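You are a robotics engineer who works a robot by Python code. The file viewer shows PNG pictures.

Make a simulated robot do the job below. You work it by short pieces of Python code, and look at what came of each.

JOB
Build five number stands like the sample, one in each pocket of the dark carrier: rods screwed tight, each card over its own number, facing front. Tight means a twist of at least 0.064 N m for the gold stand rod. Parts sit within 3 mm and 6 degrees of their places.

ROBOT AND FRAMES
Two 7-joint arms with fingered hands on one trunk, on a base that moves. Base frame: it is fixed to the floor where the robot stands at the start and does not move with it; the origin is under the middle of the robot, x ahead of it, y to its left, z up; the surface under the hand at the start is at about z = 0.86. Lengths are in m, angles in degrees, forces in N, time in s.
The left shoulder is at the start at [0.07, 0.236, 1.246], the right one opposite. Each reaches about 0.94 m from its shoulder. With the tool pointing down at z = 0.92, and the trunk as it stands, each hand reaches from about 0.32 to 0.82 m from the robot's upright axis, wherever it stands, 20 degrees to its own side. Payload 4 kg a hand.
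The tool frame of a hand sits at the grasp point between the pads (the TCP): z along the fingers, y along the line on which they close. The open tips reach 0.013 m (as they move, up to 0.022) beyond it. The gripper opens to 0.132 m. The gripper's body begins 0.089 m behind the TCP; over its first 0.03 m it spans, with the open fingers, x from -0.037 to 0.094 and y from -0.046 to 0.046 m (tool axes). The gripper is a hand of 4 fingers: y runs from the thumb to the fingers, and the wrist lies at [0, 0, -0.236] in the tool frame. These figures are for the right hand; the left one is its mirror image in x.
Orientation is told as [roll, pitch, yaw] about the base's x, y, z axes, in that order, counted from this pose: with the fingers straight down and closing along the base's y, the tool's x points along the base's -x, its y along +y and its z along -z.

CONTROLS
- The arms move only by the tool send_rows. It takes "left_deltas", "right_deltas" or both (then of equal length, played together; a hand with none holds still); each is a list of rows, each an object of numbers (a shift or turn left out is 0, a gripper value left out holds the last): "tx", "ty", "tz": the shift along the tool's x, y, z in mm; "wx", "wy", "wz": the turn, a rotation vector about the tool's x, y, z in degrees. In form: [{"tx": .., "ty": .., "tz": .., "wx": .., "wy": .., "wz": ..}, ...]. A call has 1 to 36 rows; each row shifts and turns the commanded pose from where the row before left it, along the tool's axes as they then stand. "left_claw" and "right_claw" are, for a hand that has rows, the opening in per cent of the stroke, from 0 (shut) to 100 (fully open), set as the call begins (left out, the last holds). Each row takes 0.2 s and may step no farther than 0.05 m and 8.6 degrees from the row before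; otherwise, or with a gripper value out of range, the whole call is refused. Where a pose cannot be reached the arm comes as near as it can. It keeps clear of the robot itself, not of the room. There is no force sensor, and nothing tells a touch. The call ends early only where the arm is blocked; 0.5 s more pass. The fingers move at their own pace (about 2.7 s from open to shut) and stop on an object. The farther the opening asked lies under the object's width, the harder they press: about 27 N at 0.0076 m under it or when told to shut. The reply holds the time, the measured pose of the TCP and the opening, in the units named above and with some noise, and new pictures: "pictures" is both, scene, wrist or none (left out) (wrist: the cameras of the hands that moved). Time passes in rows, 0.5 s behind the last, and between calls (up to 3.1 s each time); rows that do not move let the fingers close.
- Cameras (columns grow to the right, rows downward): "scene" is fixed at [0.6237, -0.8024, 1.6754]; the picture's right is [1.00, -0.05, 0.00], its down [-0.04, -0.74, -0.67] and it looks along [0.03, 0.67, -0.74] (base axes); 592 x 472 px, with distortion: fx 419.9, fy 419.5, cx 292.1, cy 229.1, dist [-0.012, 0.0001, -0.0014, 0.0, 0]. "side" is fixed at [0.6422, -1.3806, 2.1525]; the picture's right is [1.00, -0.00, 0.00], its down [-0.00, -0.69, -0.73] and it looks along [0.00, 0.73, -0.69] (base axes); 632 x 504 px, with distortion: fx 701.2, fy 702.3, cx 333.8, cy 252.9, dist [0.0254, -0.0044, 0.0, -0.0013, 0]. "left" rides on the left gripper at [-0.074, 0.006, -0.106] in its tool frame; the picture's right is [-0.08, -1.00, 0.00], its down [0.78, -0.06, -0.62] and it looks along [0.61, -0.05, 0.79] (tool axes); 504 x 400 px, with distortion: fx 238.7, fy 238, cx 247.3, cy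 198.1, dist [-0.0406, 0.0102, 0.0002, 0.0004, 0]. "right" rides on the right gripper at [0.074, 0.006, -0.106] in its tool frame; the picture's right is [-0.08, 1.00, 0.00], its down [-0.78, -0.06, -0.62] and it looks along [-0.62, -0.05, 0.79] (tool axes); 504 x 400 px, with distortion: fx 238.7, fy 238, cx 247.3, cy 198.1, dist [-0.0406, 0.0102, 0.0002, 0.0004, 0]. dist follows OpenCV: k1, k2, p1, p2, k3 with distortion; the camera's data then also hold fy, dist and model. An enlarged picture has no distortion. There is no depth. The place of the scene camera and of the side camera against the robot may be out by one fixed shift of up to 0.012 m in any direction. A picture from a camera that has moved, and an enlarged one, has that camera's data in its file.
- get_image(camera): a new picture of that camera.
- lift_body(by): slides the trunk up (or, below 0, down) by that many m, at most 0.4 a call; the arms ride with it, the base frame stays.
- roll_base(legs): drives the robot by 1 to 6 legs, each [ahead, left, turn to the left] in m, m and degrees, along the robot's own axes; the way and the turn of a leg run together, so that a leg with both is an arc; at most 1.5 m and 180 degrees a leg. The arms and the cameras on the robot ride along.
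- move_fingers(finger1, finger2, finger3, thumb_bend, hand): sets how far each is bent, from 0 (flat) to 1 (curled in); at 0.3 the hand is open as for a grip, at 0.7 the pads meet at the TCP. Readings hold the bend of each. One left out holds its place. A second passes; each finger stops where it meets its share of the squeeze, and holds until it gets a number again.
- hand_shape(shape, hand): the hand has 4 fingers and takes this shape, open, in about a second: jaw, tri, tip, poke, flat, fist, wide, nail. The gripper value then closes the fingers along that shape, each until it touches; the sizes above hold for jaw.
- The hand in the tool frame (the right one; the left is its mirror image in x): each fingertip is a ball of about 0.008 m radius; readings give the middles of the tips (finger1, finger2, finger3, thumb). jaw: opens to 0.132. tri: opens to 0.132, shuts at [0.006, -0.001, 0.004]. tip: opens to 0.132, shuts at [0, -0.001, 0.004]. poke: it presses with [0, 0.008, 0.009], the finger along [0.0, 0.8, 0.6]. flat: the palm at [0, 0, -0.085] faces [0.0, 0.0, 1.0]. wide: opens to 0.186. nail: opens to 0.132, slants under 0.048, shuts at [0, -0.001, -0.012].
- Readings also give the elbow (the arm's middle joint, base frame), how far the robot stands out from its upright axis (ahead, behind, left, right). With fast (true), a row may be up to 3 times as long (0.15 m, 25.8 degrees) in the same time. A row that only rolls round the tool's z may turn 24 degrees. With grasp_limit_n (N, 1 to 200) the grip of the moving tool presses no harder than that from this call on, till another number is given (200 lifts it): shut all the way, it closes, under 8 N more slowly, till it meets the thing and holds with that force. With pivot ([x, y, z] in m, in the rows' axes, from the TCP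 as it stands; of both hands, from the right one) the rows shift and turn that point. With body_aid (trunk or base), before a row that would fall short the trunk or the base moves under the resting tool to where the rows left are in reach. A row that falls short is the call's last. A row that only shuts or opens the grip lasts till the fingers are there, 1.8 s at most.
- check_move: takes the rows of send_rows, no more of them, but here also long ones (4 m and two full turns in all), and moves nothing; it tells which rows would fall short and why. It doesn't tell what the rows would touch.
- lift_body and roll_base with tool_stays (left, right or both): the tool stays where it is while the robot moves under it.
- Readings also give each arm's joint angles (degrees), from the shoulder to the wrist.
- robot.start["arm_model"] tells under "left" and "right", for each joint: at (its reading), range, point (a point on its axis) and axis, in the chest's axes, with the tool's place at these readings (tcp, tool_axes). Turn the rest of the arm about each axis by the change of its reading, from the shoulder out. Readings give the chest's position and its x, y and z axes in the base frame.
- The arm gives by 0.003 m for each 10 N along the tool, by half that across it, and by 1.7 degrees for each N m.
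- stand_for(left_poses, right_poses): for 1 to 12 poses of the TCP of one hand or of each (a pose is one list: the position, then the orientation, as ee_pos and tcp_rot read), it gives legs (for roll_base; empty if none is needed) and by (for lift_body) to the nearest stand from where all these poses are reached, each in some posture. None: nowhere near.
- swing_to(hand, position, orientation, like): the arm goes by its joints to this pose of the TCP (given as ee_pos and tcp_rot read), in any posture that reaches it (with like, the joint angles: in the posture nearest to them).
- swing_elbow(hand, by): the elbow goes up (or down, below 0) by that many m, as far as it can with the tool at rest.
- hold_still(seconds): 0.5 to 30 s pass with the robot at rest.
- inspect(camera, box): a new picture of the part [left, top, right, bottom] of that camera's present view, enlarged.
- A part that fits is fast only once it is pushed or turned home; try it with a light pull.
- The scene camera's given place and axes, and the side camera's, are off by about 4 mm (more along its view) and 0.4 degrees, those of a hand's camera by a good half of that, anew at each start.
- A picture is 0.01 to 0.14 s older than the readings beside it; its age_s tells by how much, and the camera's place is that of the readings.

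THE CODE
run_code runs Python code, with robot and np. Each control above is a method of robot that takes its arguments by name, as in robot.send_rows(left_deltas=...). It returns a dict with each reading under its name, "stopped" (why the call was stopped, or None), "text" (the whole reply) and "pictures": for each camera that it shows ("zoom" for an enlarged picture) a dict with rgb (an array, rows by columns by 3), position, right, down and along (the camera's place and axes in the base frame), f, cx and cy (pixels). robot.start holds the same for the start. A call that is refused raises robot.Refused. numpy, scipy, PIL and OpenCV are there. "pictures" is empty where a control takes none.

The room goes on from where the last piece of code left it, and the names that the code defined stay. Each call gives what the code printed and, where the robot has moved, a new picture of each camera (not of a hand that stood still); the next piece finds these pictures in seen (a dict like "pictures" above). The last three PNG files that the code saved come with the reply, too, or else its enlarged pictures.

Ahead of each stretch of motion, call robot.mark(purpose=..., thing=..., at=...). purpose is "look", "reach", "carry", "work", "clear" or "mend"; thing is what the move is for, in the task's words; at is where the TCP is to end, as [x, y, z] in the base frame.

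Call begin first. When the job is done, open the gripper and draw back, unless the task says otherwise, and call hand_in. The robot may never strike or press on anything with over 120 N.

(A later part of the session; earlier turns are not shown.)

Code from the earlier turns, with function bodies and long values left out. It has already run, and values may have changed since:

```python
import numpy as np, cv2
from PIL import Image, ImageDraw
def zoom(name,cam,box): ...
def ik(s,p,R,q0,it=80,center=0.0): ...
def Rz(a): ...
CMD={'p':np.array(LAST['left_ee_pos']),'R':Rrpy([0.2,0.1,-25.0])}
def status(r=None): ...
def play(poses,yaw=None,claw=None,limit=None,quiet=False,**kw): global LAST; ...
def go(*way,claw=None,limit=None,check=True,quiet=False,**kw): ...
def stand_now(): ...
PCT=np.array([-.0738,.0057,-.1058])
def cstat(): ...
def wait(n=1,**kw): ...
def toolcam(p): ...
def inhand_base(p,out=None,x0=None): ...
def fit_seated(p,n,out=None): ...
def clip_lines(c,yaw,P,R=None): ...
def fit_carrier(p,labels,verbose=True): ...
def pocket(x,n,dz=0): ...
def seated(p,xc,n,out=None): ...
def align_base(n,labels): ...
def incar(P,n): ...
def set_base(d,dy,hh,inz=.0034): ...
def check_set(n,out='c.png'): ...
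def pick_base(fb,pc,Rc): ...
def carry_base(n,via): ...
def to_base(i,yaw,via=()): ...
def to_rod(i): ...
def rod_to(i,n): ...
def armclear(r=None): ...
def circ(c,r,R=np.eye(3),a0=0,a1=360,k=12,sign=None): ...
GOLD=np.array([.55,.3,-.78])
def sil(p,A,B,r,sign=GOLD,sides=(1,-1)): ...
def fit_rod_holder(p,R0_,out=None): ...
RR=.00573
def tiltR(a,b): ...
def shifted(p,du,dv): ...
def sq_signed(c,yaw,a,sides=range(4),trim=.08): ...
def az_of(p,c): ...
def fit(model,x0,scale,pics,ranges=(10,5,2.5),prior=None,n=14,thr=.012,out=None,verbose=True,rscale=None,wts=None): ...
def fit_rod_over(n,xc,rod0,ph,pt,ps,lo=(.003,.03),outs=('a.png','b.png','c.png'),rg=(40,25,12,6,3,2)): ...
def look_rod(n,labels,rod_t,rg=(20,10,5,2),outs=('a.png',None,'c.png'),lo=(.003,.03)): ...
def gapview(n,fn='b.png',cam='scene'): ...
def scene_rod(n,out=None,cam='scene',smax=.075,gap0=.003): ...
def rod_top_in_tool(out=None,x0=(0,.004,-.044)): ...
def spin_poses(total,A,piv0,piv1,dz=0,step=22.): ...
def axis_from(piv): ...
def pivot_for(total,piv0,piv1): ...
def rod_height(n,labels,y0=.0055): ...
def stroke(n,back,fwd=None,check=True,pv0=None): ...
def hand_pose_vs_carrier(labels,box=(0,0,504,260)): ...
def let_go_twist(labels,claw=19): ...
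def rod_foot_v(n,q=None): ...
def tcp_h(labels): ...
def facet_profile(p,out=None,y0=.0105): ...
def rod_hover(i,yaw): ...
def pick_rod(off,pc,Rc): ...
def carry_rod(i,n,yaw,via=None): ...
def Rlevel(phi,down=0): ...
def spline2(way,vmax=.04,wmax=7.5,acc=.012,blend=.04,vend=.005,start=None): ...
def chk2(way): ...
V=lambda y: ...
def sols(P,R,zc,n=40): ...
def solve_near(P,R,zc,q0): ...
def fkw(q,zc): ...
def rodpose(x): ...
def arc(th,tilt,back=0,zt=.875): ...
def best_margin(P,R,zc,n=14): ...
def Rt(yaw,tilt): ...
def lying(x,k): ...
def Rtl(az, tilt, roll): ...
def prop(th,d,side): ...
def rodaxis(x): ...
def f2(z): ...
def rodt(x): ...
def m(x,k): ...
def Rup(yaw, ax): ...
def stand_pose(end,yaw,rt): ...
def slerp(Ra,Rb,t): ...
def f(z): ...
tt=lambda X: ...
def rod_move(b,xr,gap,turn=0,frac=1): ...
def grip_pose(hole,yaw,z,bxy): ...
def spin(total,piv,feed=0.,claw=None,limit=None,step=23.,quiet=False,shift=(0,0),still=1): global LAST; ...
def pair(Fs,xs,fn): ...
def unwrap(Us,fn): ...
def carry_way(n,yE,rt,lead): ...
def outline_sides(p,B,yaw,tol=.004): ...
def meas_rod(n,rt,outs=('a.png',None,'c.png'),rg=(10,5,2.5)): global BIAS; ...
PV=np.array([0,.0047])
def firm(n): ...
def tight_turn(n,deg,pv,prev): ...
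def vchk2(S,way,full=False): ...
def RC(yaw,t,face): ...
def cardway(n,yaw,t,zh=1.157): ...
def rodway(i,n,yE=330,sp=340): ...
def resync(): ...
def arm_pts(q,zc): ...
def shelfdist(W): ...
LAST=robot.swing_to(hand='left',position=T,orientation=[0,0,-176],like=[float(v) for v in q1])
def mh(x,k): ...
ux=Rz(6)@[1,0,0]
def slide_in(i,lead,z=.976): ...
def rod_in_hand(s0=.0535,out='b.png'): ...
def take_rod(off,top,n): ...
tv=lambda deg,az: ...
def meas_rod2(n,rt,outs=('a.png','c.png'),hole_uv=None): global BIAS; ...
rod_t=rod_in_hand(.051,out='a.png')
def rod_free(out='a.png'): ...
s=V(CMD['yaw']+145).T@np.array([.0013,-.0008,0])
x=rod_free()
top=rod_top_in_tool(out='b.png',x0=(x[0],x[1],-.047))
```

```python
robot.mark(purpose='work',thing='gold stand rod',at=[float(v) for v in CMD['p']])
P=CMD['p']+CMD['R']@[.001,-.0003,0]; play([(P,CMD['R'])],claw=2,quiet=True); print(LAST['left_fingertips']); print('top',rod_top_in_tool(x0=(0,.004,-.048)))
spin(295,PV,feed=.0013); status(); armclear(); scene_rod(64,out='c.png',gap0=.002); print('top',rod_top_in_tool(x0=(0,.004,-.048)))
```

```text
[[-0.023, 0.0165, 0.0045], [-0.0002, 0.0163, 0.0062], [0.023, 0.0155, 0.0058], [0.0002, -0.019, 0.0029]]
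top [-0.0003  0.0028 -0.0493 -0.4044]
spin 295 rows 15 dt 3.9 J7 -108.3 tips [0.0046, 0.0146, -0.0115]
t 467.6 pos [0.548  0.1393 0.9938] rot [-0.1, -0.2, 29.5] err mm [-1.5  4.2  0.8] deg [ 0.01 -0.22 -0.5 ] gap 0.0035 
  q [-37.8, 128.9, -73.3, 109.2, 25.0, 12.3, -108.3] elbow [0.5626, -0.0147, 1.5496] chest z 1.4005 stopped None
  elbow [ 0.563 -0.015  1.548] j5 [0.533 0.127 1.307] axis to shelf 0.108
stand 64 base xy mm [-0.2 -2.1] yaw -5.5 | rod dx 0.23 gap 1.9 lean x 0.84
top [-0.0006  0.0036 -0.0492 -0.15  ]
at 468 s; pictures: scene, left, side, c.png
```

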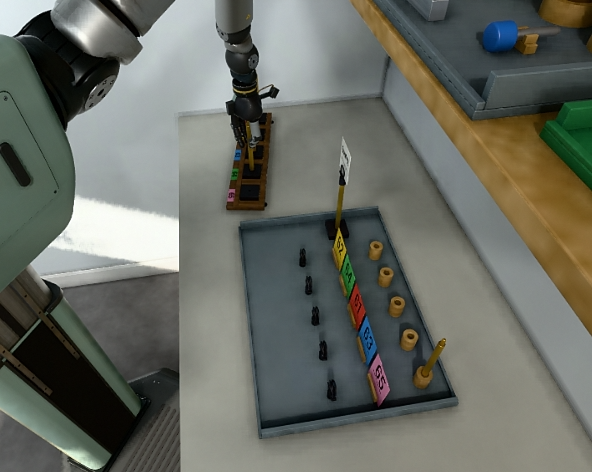

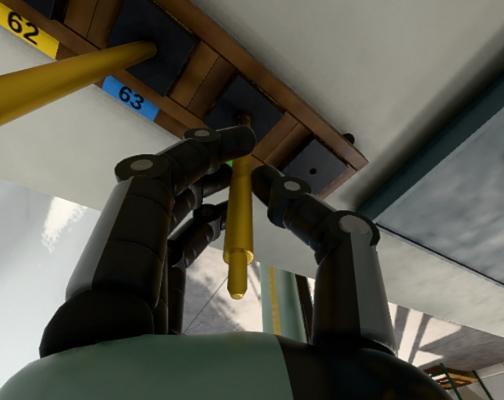

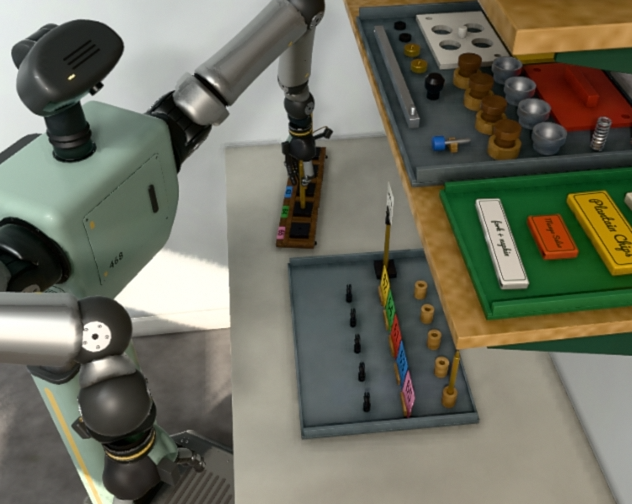

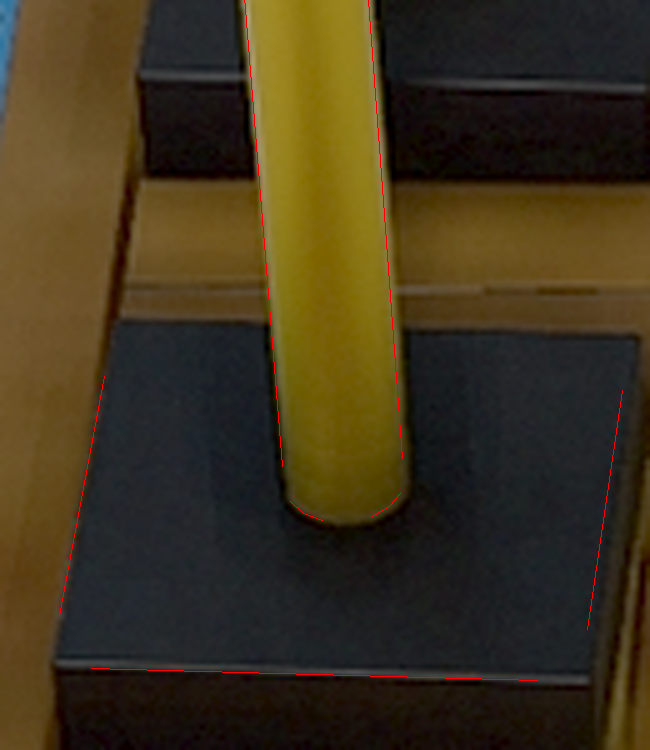

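```python
spin(-295,PV,feed=-.0005,claw=19); top=rod_top_in_tool(x0=(0,.004,-.048)); print('top',top); armclear()
if abs(top[0])<.0018 and abs(top[1]-.004)<.002:
    spin(295,PV,feed=.0012,claw=2); status(); armclear(); scene_rod(64,out='c.png',gap0=.0015); print('top',rod_top_in_tool(x0=(0,.004,-.048)))
```

```text
spin -295 rows 16 dt 4.7 J7 166.1 tips [0.0202, 0.0198, -0.0221]
top [ 0.0002  0.0054 -0.0488 -0.1655]
  elbow [0.407 0.08  1.554] j5 [0.537 0.125 1.308] axis to shelf 0.196
spin 295 rows 16 dt 4.9 J7 -108.2 tips [0.0069, 0.0158, -0.0097]
t 477.2 pos [0.5475 0.138  0.9933] rot [0.0, -0.4, 29.5] err mm [-2.   2.9  1. ] deg [ 0.2  -0.35 -0.5 ] gap 0.0032 
  q [-38.4, 129.1, -73.2, 109.5, 25.5, 11.8, -108.2] elbow [0.565, -0.0191, 1.5489] chest z 1.4001 stopped None
  elbow [ 0.566 -0.015  1.547] j5 [0.534 0.128 1.306] axis to shelf 0.105
stand 64 base xy mm [ 0.7 -2.4] yaw -5.8 | rod dx -0.62 gap 1.4 lean x 0.44
top [-0.0008  0.0044 -0.0487  0.2335]
at 477 s; pictures: scene, side, c.png
```

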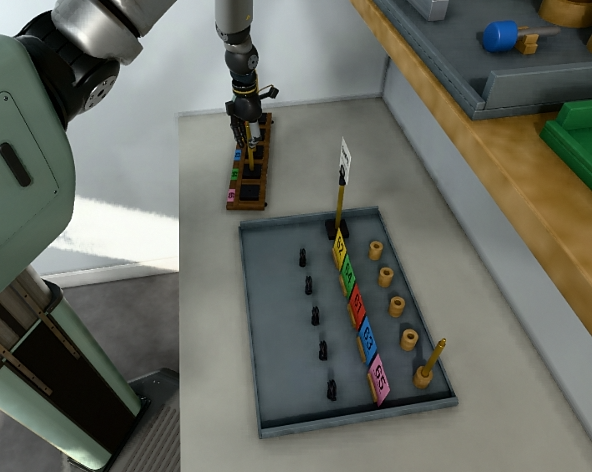

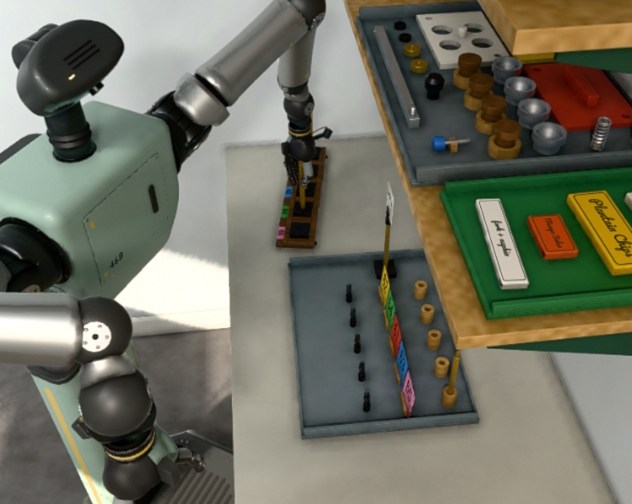

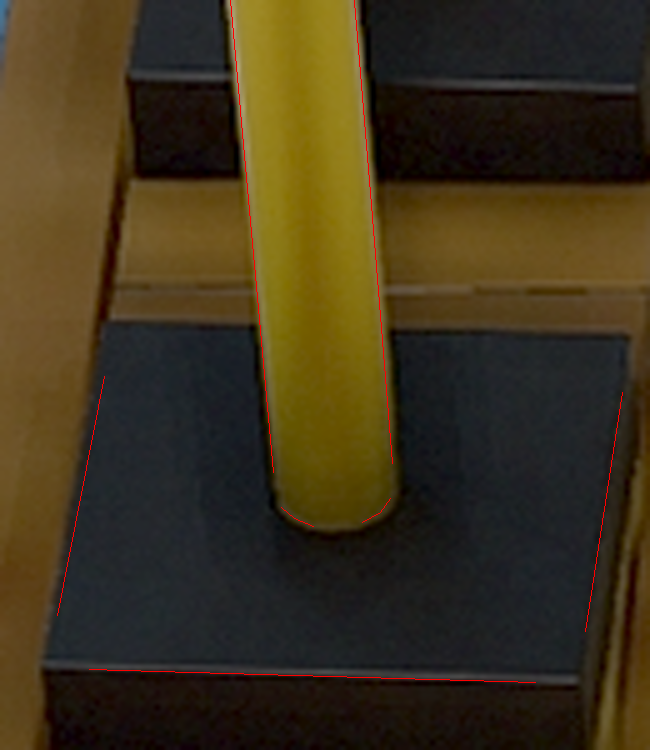

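```python
spin(-270,PV,feed=-.0005,claw=19); top=rod_top_in_tool(x0=(0,.004,-.048)); print('top',top); armclear()
if abs(top[0])<.0018 and abs(top[1]-.0045)<.002:
    spin(100,PV,feed=.0007,claw=2); print('top',rod_top_in_tool(x0=(0,.004,-.048)))
    prev=firm(64)
    cur=tight_turn(64,63,[0,.0087],prev); status(); armclear()
```

```text
spin -270 rows 15 dt 4.5 J7 142.0 tips [0.0204, 0.0206, -0.0223]
top [-0.0004  0.0055 -0.0488  0.1055]
  elbow [0.416 0.077 1.558] j5 [0.534 0.127 1.307] axis to shelf 0.194
spin 100 rows 7 dt 2.9 J7 48.2 tips [0.0086, 0.0163, -0.0104]
top [-0.0008  0.0051 -0.0486  0.0838]
[[-0.0225, -0.004, -0.0015], [0.0, 0.0195, 0.0061], [0.0224, -0.0064, -0.0008], [-0.0005, -0.0044, 0.0014]]
stand 64 base xy mm [-0.8 -1.3] yaw -3.3 | rod dx -0.14 gap 0.29 lean x 0.58
shoulder in tool [-0.0015  0.0099 -0.0503]
spin 63 rows 7 dt 1.8 J7 -9.2 tips [-0.004, 0.0189, -0.0044]
stand 64 base xy mm [-0.3 -2.1] yaw -5.3 | rod dx 0.28 gap 0.87 lean x 0.06
[[-0.0225, -0.004, -0.0015], [0.0, 0.0189, 0.006], [0.0227, -0.0069, -0.0007], [-0.0005, -0.0044, 0.0014]]
shoulder in tool [-0.0011  0.0095 -0.0503]
t 488.0 pos [0.5531 0.1489 0.9929] rot [0.0, -0.1, 137.0] err mm [0.3 2.6 1.8] deg [0.07 0.07 0.  ] gap 0.0008 
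  q [-16.2, 124.8, -77.6, 107.5, 6.2, 15.9, -9.2] elbow [0.5035, 0.0247, 1.5642] chest z 1.399 stopped None
  elbow [0.505 0.029 1.563] j5 [0.539 0.134 1.303] axis to shelf 0.147
at 488 s; pictures: scene, left, side, a.png, b.png
```

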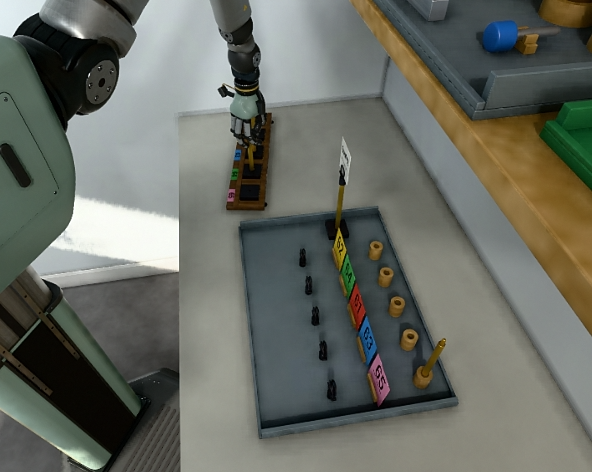

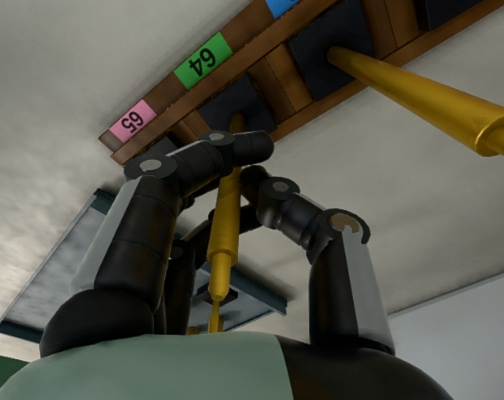

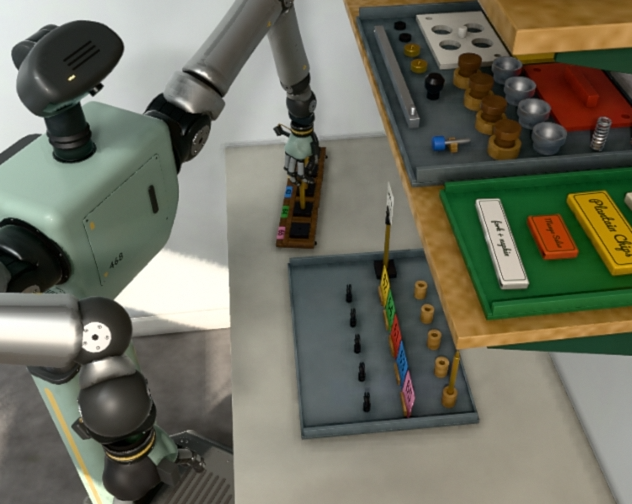

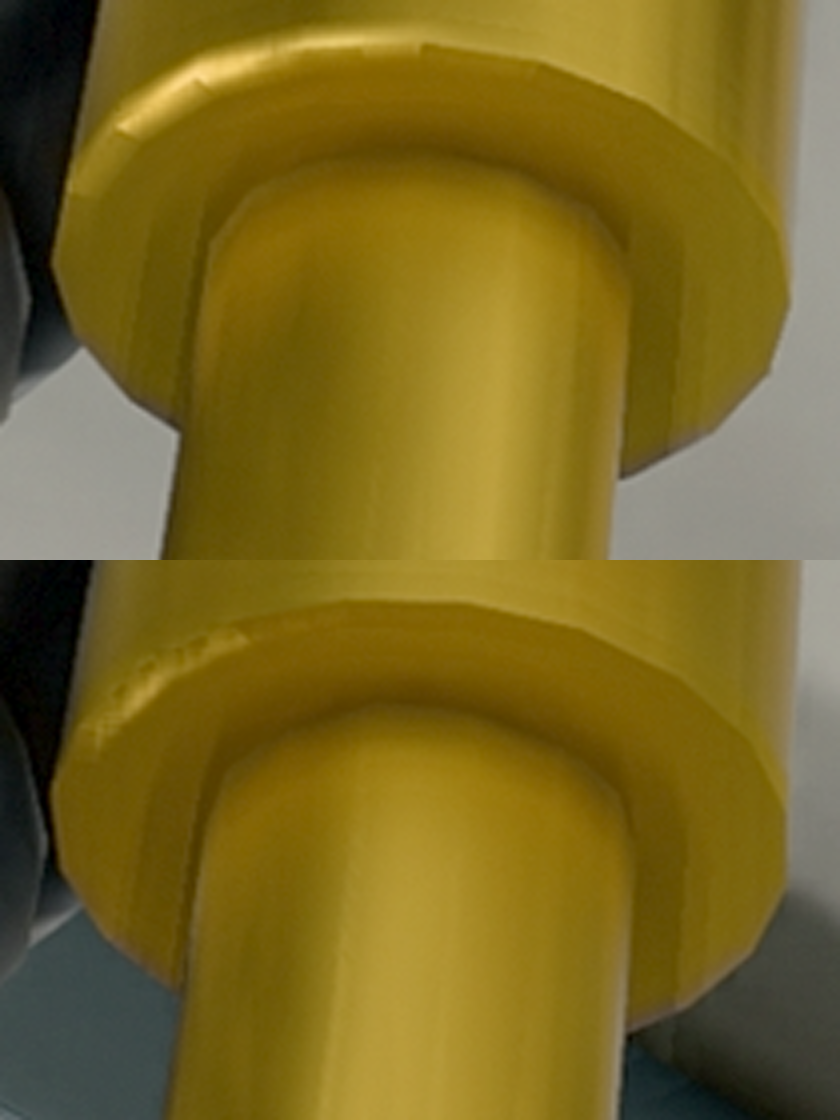

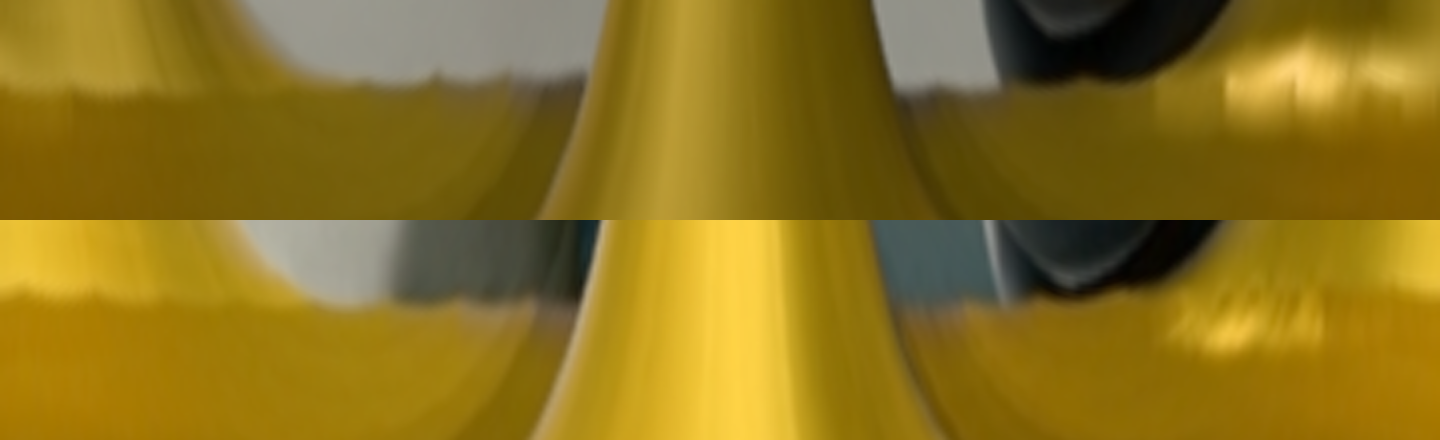

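```python
cur2=tight_turn(64,27,[0,.0087],cur); status()
```

```text
spin 27 rows 4 dt 1.4 J7 -33.7 tips [-0.004, 0.0189, -0.0044]
stand 64 base xy mm [ 0.7 -2.6] yaw -6.2 | rod dx -0.21 gap 1.61 lean x 0.04
[[-0.0225, -0.004, -0.0015], [0.0, 0.0189, 0.006], [0.0227, -0.0069, -0.0007], [-0.0005, -0.0044, 0.0014]]
shoulder in tool [ 0.0009  0.0096 -0.049 ]
t 489.4 pos [0.5541 0.1463 0.993 ] rot [0.0, 0.1, 109.9] err mm [-1.   3.4  2.1] deg [-0.09 -0.03 -0.1 ] gap 0.0006 
  q [-22.6, 125.5, -75.8, 107.6, 11.6, 15.2, -33.7] elbow [0.5226, 0.0159, 1.5631] chest z 1.4006 stopped None
at 489 s; pictures: scene, left, side, a.png, b.png
```

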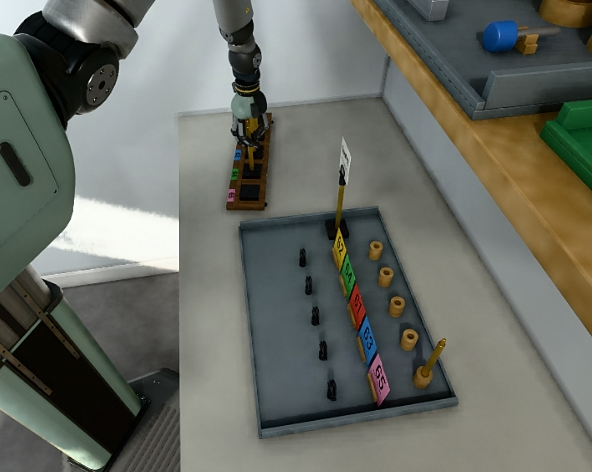

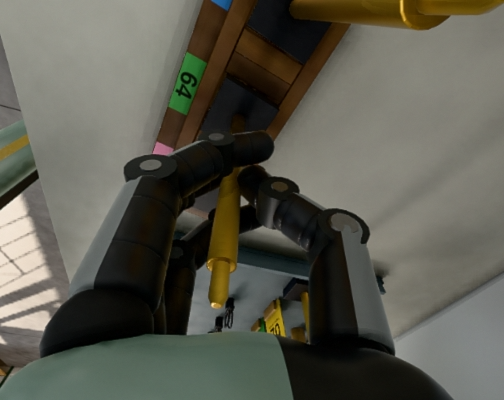

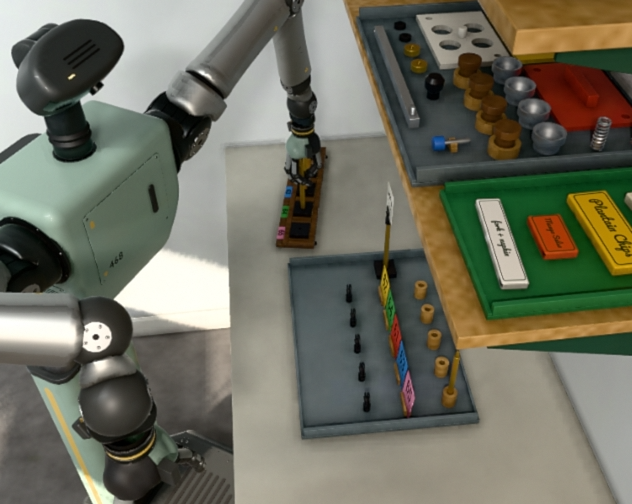

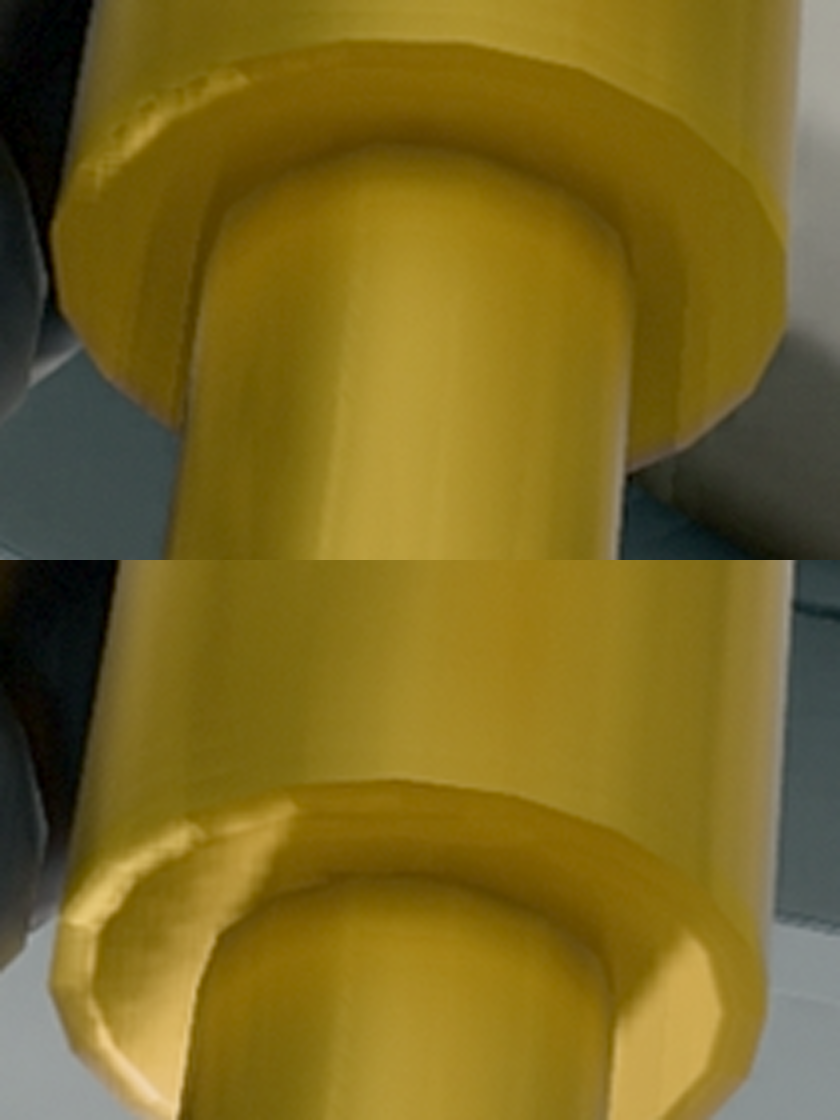

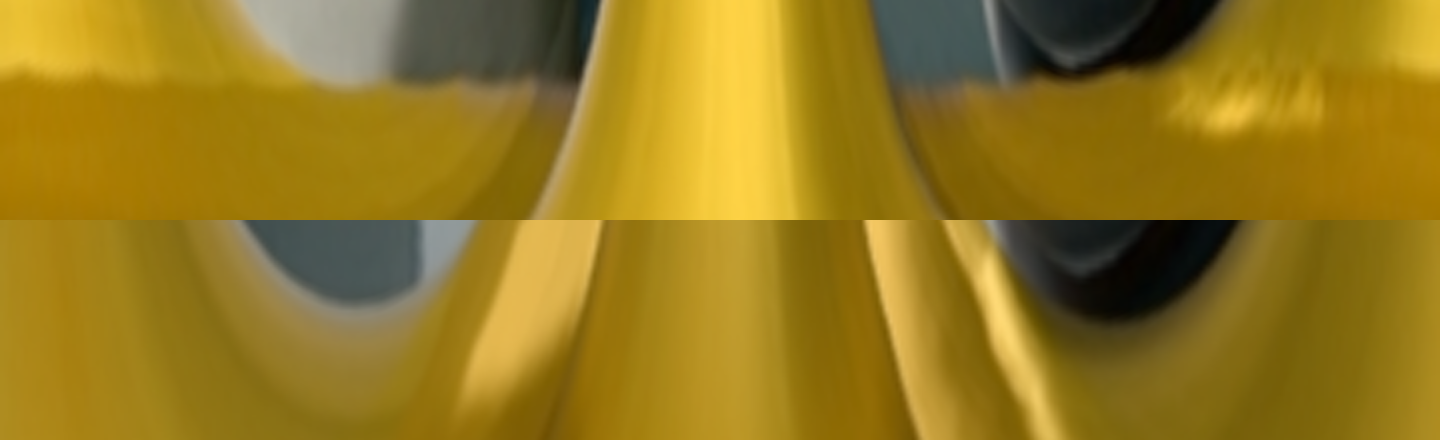

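```python
robot.mark(purpose='clear',thing='gold stand rod',at=[.555,.07,1.10])
P=CMD['p']+CMD['R']@[0,.006,0]
play([(CMD['p']+CMD['R']@[0,.003,0],CMD['R']),(P,CMD['R'])],claw=28,quiet=True); print(LAST['left_fingertips']); print('top',rod_top_in_tool(x0=(0,.003,-.048)))
wait(1,quiet=True) if abs(LAST['left_fingertips'][3][1])<.015 else None
print(LAST['left_fingertips']); scene_rod(64,out='c.png',gap0=.001)
```

```text
[[-0.0231, -0.0007, -0.0012], [-0.0002, 0.022, 0.0067], [0.0234, -0.0044, -0.0005], [-0.0006, -0.008, 0.0024]]
top [ 0.003   0.0039 -0.0488  0.0846]
[[-0.0233, 0.0257, 0.005], [0.0003, 0.0306, 0.0044], [0.0231, 0.0255, 0.0053], [-0.0002, -0.0293, 0.0034]]
stand 64 base xy mm [ 0.7 -2.3] yaw -5.8 | rod dx -0.44 gap 1.1 lean x 0.37
at 491 s; pictures: scene, left, side, c.png
```

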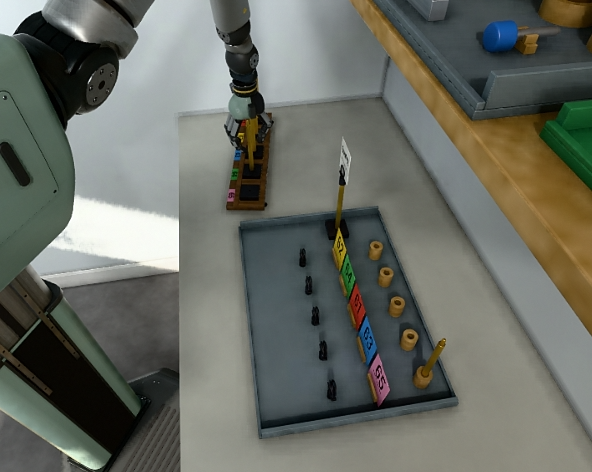

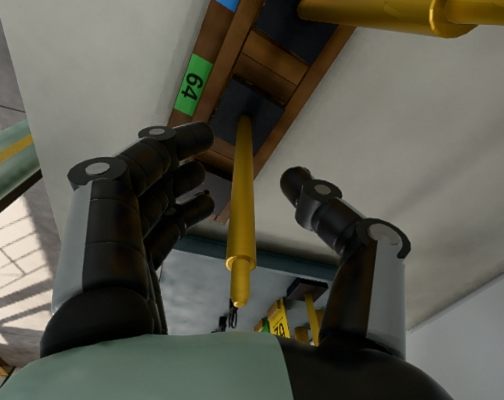

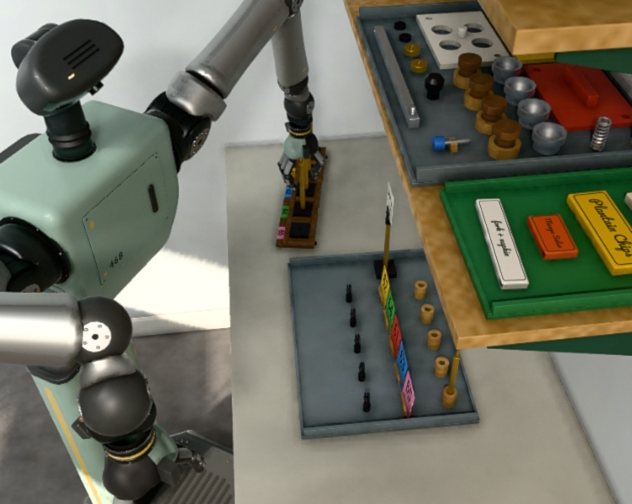

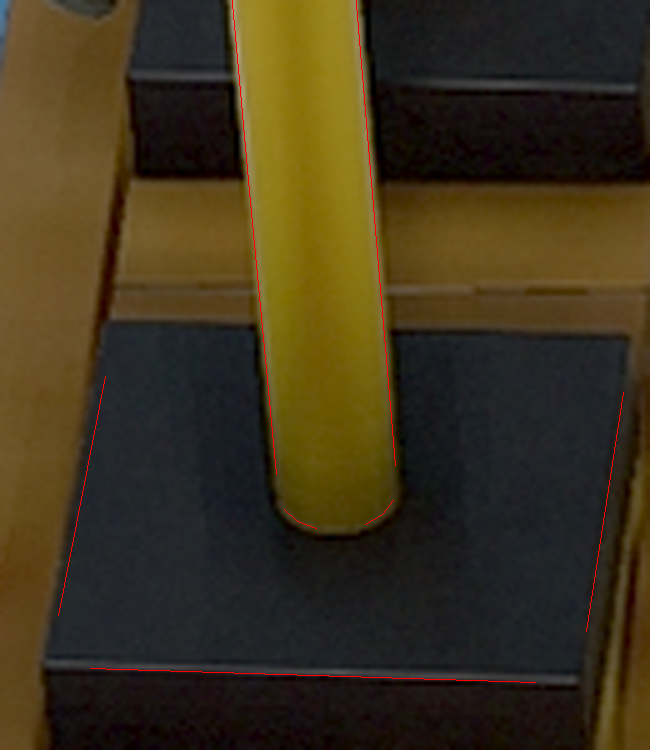

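```python
c0,H0=stand_now()
def ikw(P,R,q0,zc=None,**kw):
    c=np.r_[c0[:2],zc or c0[2]]; return ik('left',Rz(-H0)@(np.array(P)-c),Rz(-H0)@R,q0,**kw)
qa,e=ikw([.565,.04,1.06],V(135),LAST['left_joint angles']); print(qa.round(0),e)
for Pend in ([.665,-.30,1.04],[.64,-.26,1.04]):
    qb,e=ikw(Pend,V(186),[90,71,-99,125,-83,-5,83]); print(qb.round(0),e)
    for t in np.linspace(0,1,11):
        W,x,R=arm_pts(qa+(qb-qa)*t,c0[2]); print(round(t,1),'tcp',x.round(3),'z',R[:,2].round(2),'cam',(x+R@PCT).round(2),'elbow',W[3].round(2),'shelf',round(shelfdist(W),3))
```

```text
[-16. 142. -68. 127.   2.  11.  -2.] 1.2663616159642748e-05
[ 89.  64. -99. 124. -82.  -5.  90.] 1.0817669738985799e-05
0.0 tcp [0.565 0.04  1.06 ] z [ 0. -0. -1.] cam [0.51 0.09 1.17] elbow [ 0.5  -0.04  1.64] shelf 0.137
0.1 tcp [0.549 0.031 1.033] z [-0.   -0.05 -1.  ] cam [0.48 0.07 1.14] elbow [0.47 0.01 1.62] shelf 0.16
0.2 tcp [0.537 0.004 1.003] z [-0.03 -0.12 -0.99] cam [0.47 0.04 1.11] elbow [0.45 0.05 1.58] shelf 0.179
0.3 tcp [ 0.532 -0.036  0.975] z [-0.06 -0.19 -0.98] cam [ 0.46 -0.01  1.08] elbow [0.43 0.08 1.54] shelf 0.195
0.4 tcp [ 0.533 -0.085  0.954] z [-0.1  -0.25 -0.96] cam [ 0.47 -0.06  1.06] elbow [0.44 0.1  1.49] shelf 0.206
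0.5 tcp [ 0.54  -0.136  0.943] z [-0.15 -0.29 -0.95] cam [ 0.48 -0.11  1.06] elbow [0.45 0.1  1.44] shelf 0.21
0.6 tcp [ 0.552 -0.185  0.943] z [-0.18 -0.3  -0.94] cam [ 0.5  -0.16  1.06] elbow [0.47 0.09 1.4 ] shelf 0.208
0.7 tcp [ 0.57  -0.227  0.952] z [-0.2  -0.26 -0.94] cam [ 0.52 -0.21  1.07] elbow [0.51 0.07 1.38] shelf 0.198
0.8 tcp [ 0.595 -0.261  0.971] z [-0.18 -0.2  -0.96] cam [ 0.54 -0.25  1.09] elbow [0.55 0.05 1.37] shelf 0.182
0.9 tcp [ 0.626 -0.285  0.999] z [-0.12 -0.11 -0.99] cam [ 0.57 -0.29  1.11] elbow [0.58 0.01 1.37] shelf 0.157
1.0 tcp [ 0.665 -0.3    1.04 ] z [ 0. -0. -1.] cam [ 0.59 -0.31  1.15] elbow [ 0.61 -0.03  1.39] shelf 0.124
[ 89.  73. -99. 130. -83.  -7.  88.] 1.8774200858231196e-06
0.0 tcp [0.565 0.04  1.06 ] z [ 0. -0. -1.] cam [0.51 0.09 1.17] elbow [ 0.5  -0.04  1.64] shelf 0.137
0.1 tcp [0.547 0.03  1.037] z [-0.01 -0.05 -1.  ] cam [0.48 0.07 1.14] elbow [0.47 0.01 1.62] shelf 0.16
0.2 tcp [0.533 0.005 1.01 ] z [-0.03 -0.11 -0.99] cam [0.46 0.04 1.12] elbow [0.44 0.05 1.59] shelf 0.18
0.3 tcp [ 0.525 -0.032  0.986] z [-0.06 -0.18 -0.98] cam [ 0.46 -0.01  1.09] elbow [0.43 0.08 1.55] shelf 0.196
0.4 tcp [ 0.523 -0.077  0.968] z [-0.1  -0.23 -0.97] cam [ 0.46 -0.05  1.08] elbow [0.43 0.1  1.5 ] shelf 0.208
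0.5 tcp [ 0.527 -0.123  0.958] z [-0.14 -0.27 -0.95] cam [ 0.47 -0.1   1.07] elbow [0.43 0.1  1.46] shelf 0.213
0.6 tcp [ 0.537 -0.166  0.958] z [-0.17 -0.27 -0.95] cam [ 0.48 -0.15  1.07] elbow [0.45 0.1  1.42] shelf 0.213
0.7 tcp [ 0.552 -0.203  0.965] z [-0.19 -0.25 -0.95] cam [ 0.5  -0.19  1.08] elbow [0.48 0.09 1.39] shelf 0.205
0.8 tcp [ 0.573 -0.231  0.981] z [-0.17 -0.19 -0.97] cam [ 0.52 -0.22  1.1 ] elbow [0.52 0.07 1.38] shelf 0.19
0.9 tcp [ 0.603 -0.25   1.005] z [-0.11 -0.1  -0.99] cam [ 0.54 -0.25  1.12] elbow [0.55 0.04 1.38] shelf 0.168
1.0 tcp [ 0.64 -0.26  1.04] z [ 0. -0. -1.] cam [ 0.57 -0.27  1.15] elbow [0.58 0.01 1.39] shelf 0.138
at 491 s; pictures: none, as the robot has not moved
```

```python
P=CMD['p'].copy(); ex=CMD['R'][:,0]
go((P+ex*.045+[0,0,.03],110),([.567,.04,1.06],130),vend=.02); armclear()
robot.mark(purpose='reach',thing='gold stand rod',at=[.8837,-.4901,.976])
try:
    LAST=robot.swing_to(hand='left',position=[.665,-.33,1.04],orientation=[0,0,-174],like=[89,60,-99,122,-82,-5,92])
    print(LAST['text'][:600]); CMD['yaw']=186; resync(); status(); armclear()
except robot.Refused as e: print('refused',e)
```

```text
t 493.2 pos [0.5664 0.0436 1.0597] rot [-0.3, 0.1, 129.9] err mm [-0.6  3.6 -0.3] deg [ 0.12 -0.29 -0.1 ] gap 0.0379 
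  q [-15.3, 141.1, -68.5, 126.9, 1.6, 11.6, -8.1] elbow [0.499, -0.0419, 1.6369] chest z 1.4005 stopped None
  elbow [ 0.499 -0.037  1.64 ] j5 [0.552 0.032 1.372] axis to shelf 0.14
clock: 498.4
left_ee_pos: [0.6657, -0.3292, 1.0398]
left_tcp_rot: [0.1, -0.3, -174.0]
left_finger_gap: 0.0378
left_shape: jaw
left_bend: [0.59, 0.59, 0.59, 0.58]
left_fingertips: [[-0.0233, 0.0257, 0.005], [0.0001, 0.027, 0.0048], [0.0231, 0.0255, 0.0053], [0.0006, -0.0284, 0.003]]
left_joint angles: [92.9, 59.7, -102.9, 122.8, -80.2, -4.2, 93.5]
left_elbow: [0.6293, -0.0522, 1.4052]
right_ee_pos: [0.3955, -0.933, 1.2778]
right_tcp_rot: [0.2, 0.1, -25.1]
right_finger_gap: 0.1317
right_shape: jaw
right_bend: [0.3, 0.3, 0.3, 0.3]
right_fingertips: [[0.0229, 0.0735, 0.0055], [-0.0004, 0.0739, 0.0
tcp [ 0.6652 -0.3307  1.0407] yaw 186.18538802381454 tilt [-0.14  0.36 -0.  ]
t 498.4 pos [ 0.6657 -0.3292  1.0398] rot [0.1, -0.3, -174.0] err mm [ 0.5  1.5 -0.9] deg [-0.13  0.29 -0.19] gap 0.0378 
  q [92.9, 59.7, -102.9, 122.8, -80.2, -4.2, 93.5] elbow [0.6293, -0.0522, 1.4052] chest z 1.4018 stopped None
  elbow [ 0.63  -0.051  1.405] j5 [ 0.669 -0.326  1.356] axis to shelf 0.109
at 498 s; pictures: scene, left, side
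```

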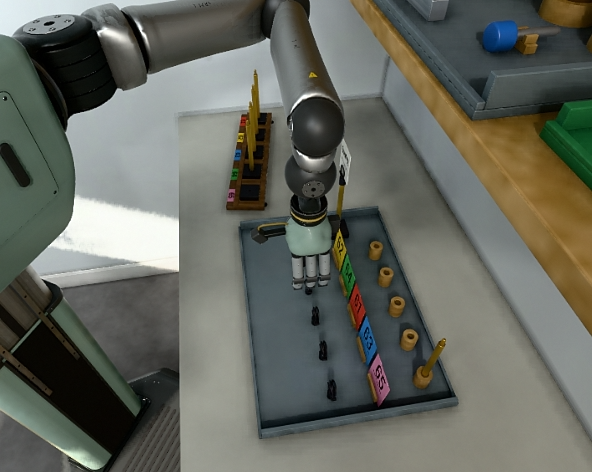

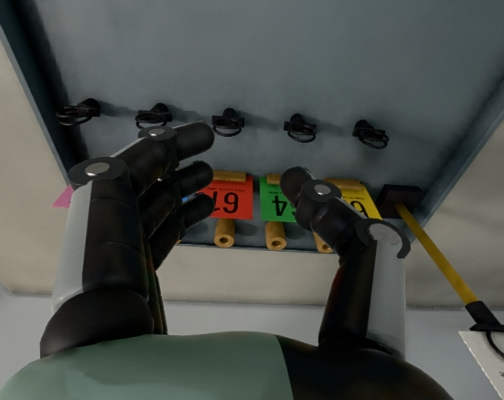

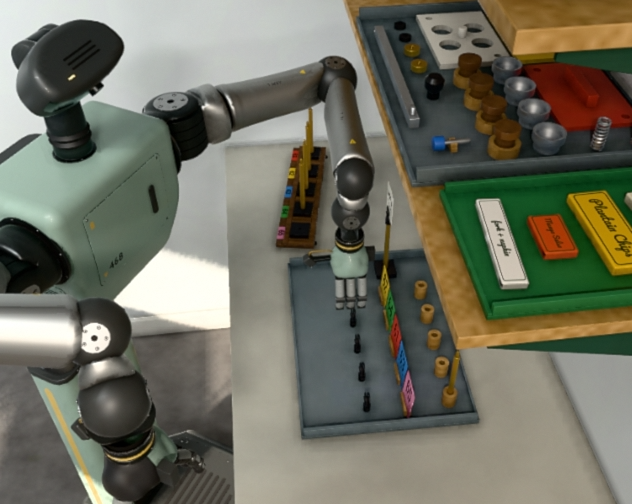

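```python
CL0=[]
for i,(u,v) in enumerate([(371,133),(299,127),(228,121),(153,116),(80,111)]):
    CL0.append(zoom(f'lc{i}','left',[u-42,v-33,u+42,v+34]))
ims=[(255*(c['rgb']/255.)**.5).astype(np.uint8) for c in CL0]
Image.fromarray(np.vstack([np.hstack(ims[:3]),np.hstack(ims[3:]+[ims[0]*0])])).save('a.png')
```

```text
at 498 s; pictures: a.png
```

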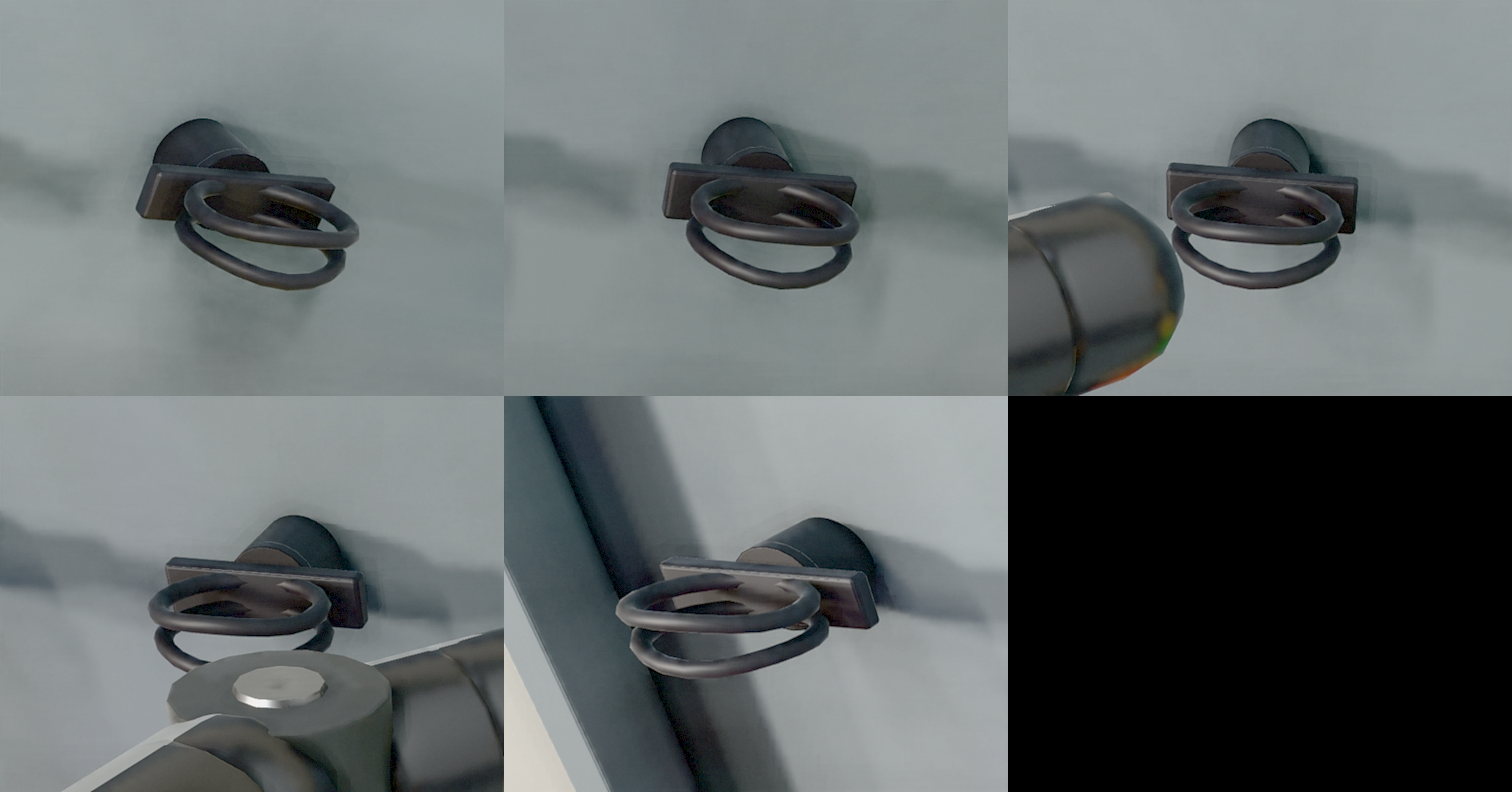

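```python
print(ux)
off,top=slide_in(5,[([.70,-.45,1.015],186)])
```

```text
[0.9945 0.1045 0.    ]
t 501.7 pos [ 0.8797 -0.488   0.9756] rot [-0.1, 0.2, -174.0] err mm [-2.2 -1.4 -0.4] deg [ 0.12 -0.19  0.  ] gap 0.0378 
  q [88.4, 15.3, -118.2, 44.6, -67.8, 18.6, 64.4] elbow [0.6644, -0.3115, 1.376] chest z 1.4019 stopped None
  elbow [ 0.665 -0.311  1.377] j5 [ 0.855 -0.499  1.288] axis to shelf 0.134
  fit: n [(91, 96)] median px [np.float64(0.31)]
[ 0.8843 -0.4902  0.0057  0.015  -0.    ] tcp [ 0.8792 -0.4895  0.9758] rod in tool [0.005  0.0012 0.    ] top [ 0.004   0.0012 -0.0489 -0.0969]
at 502 s; pictures: scene, left, side, a.png, b.png
```

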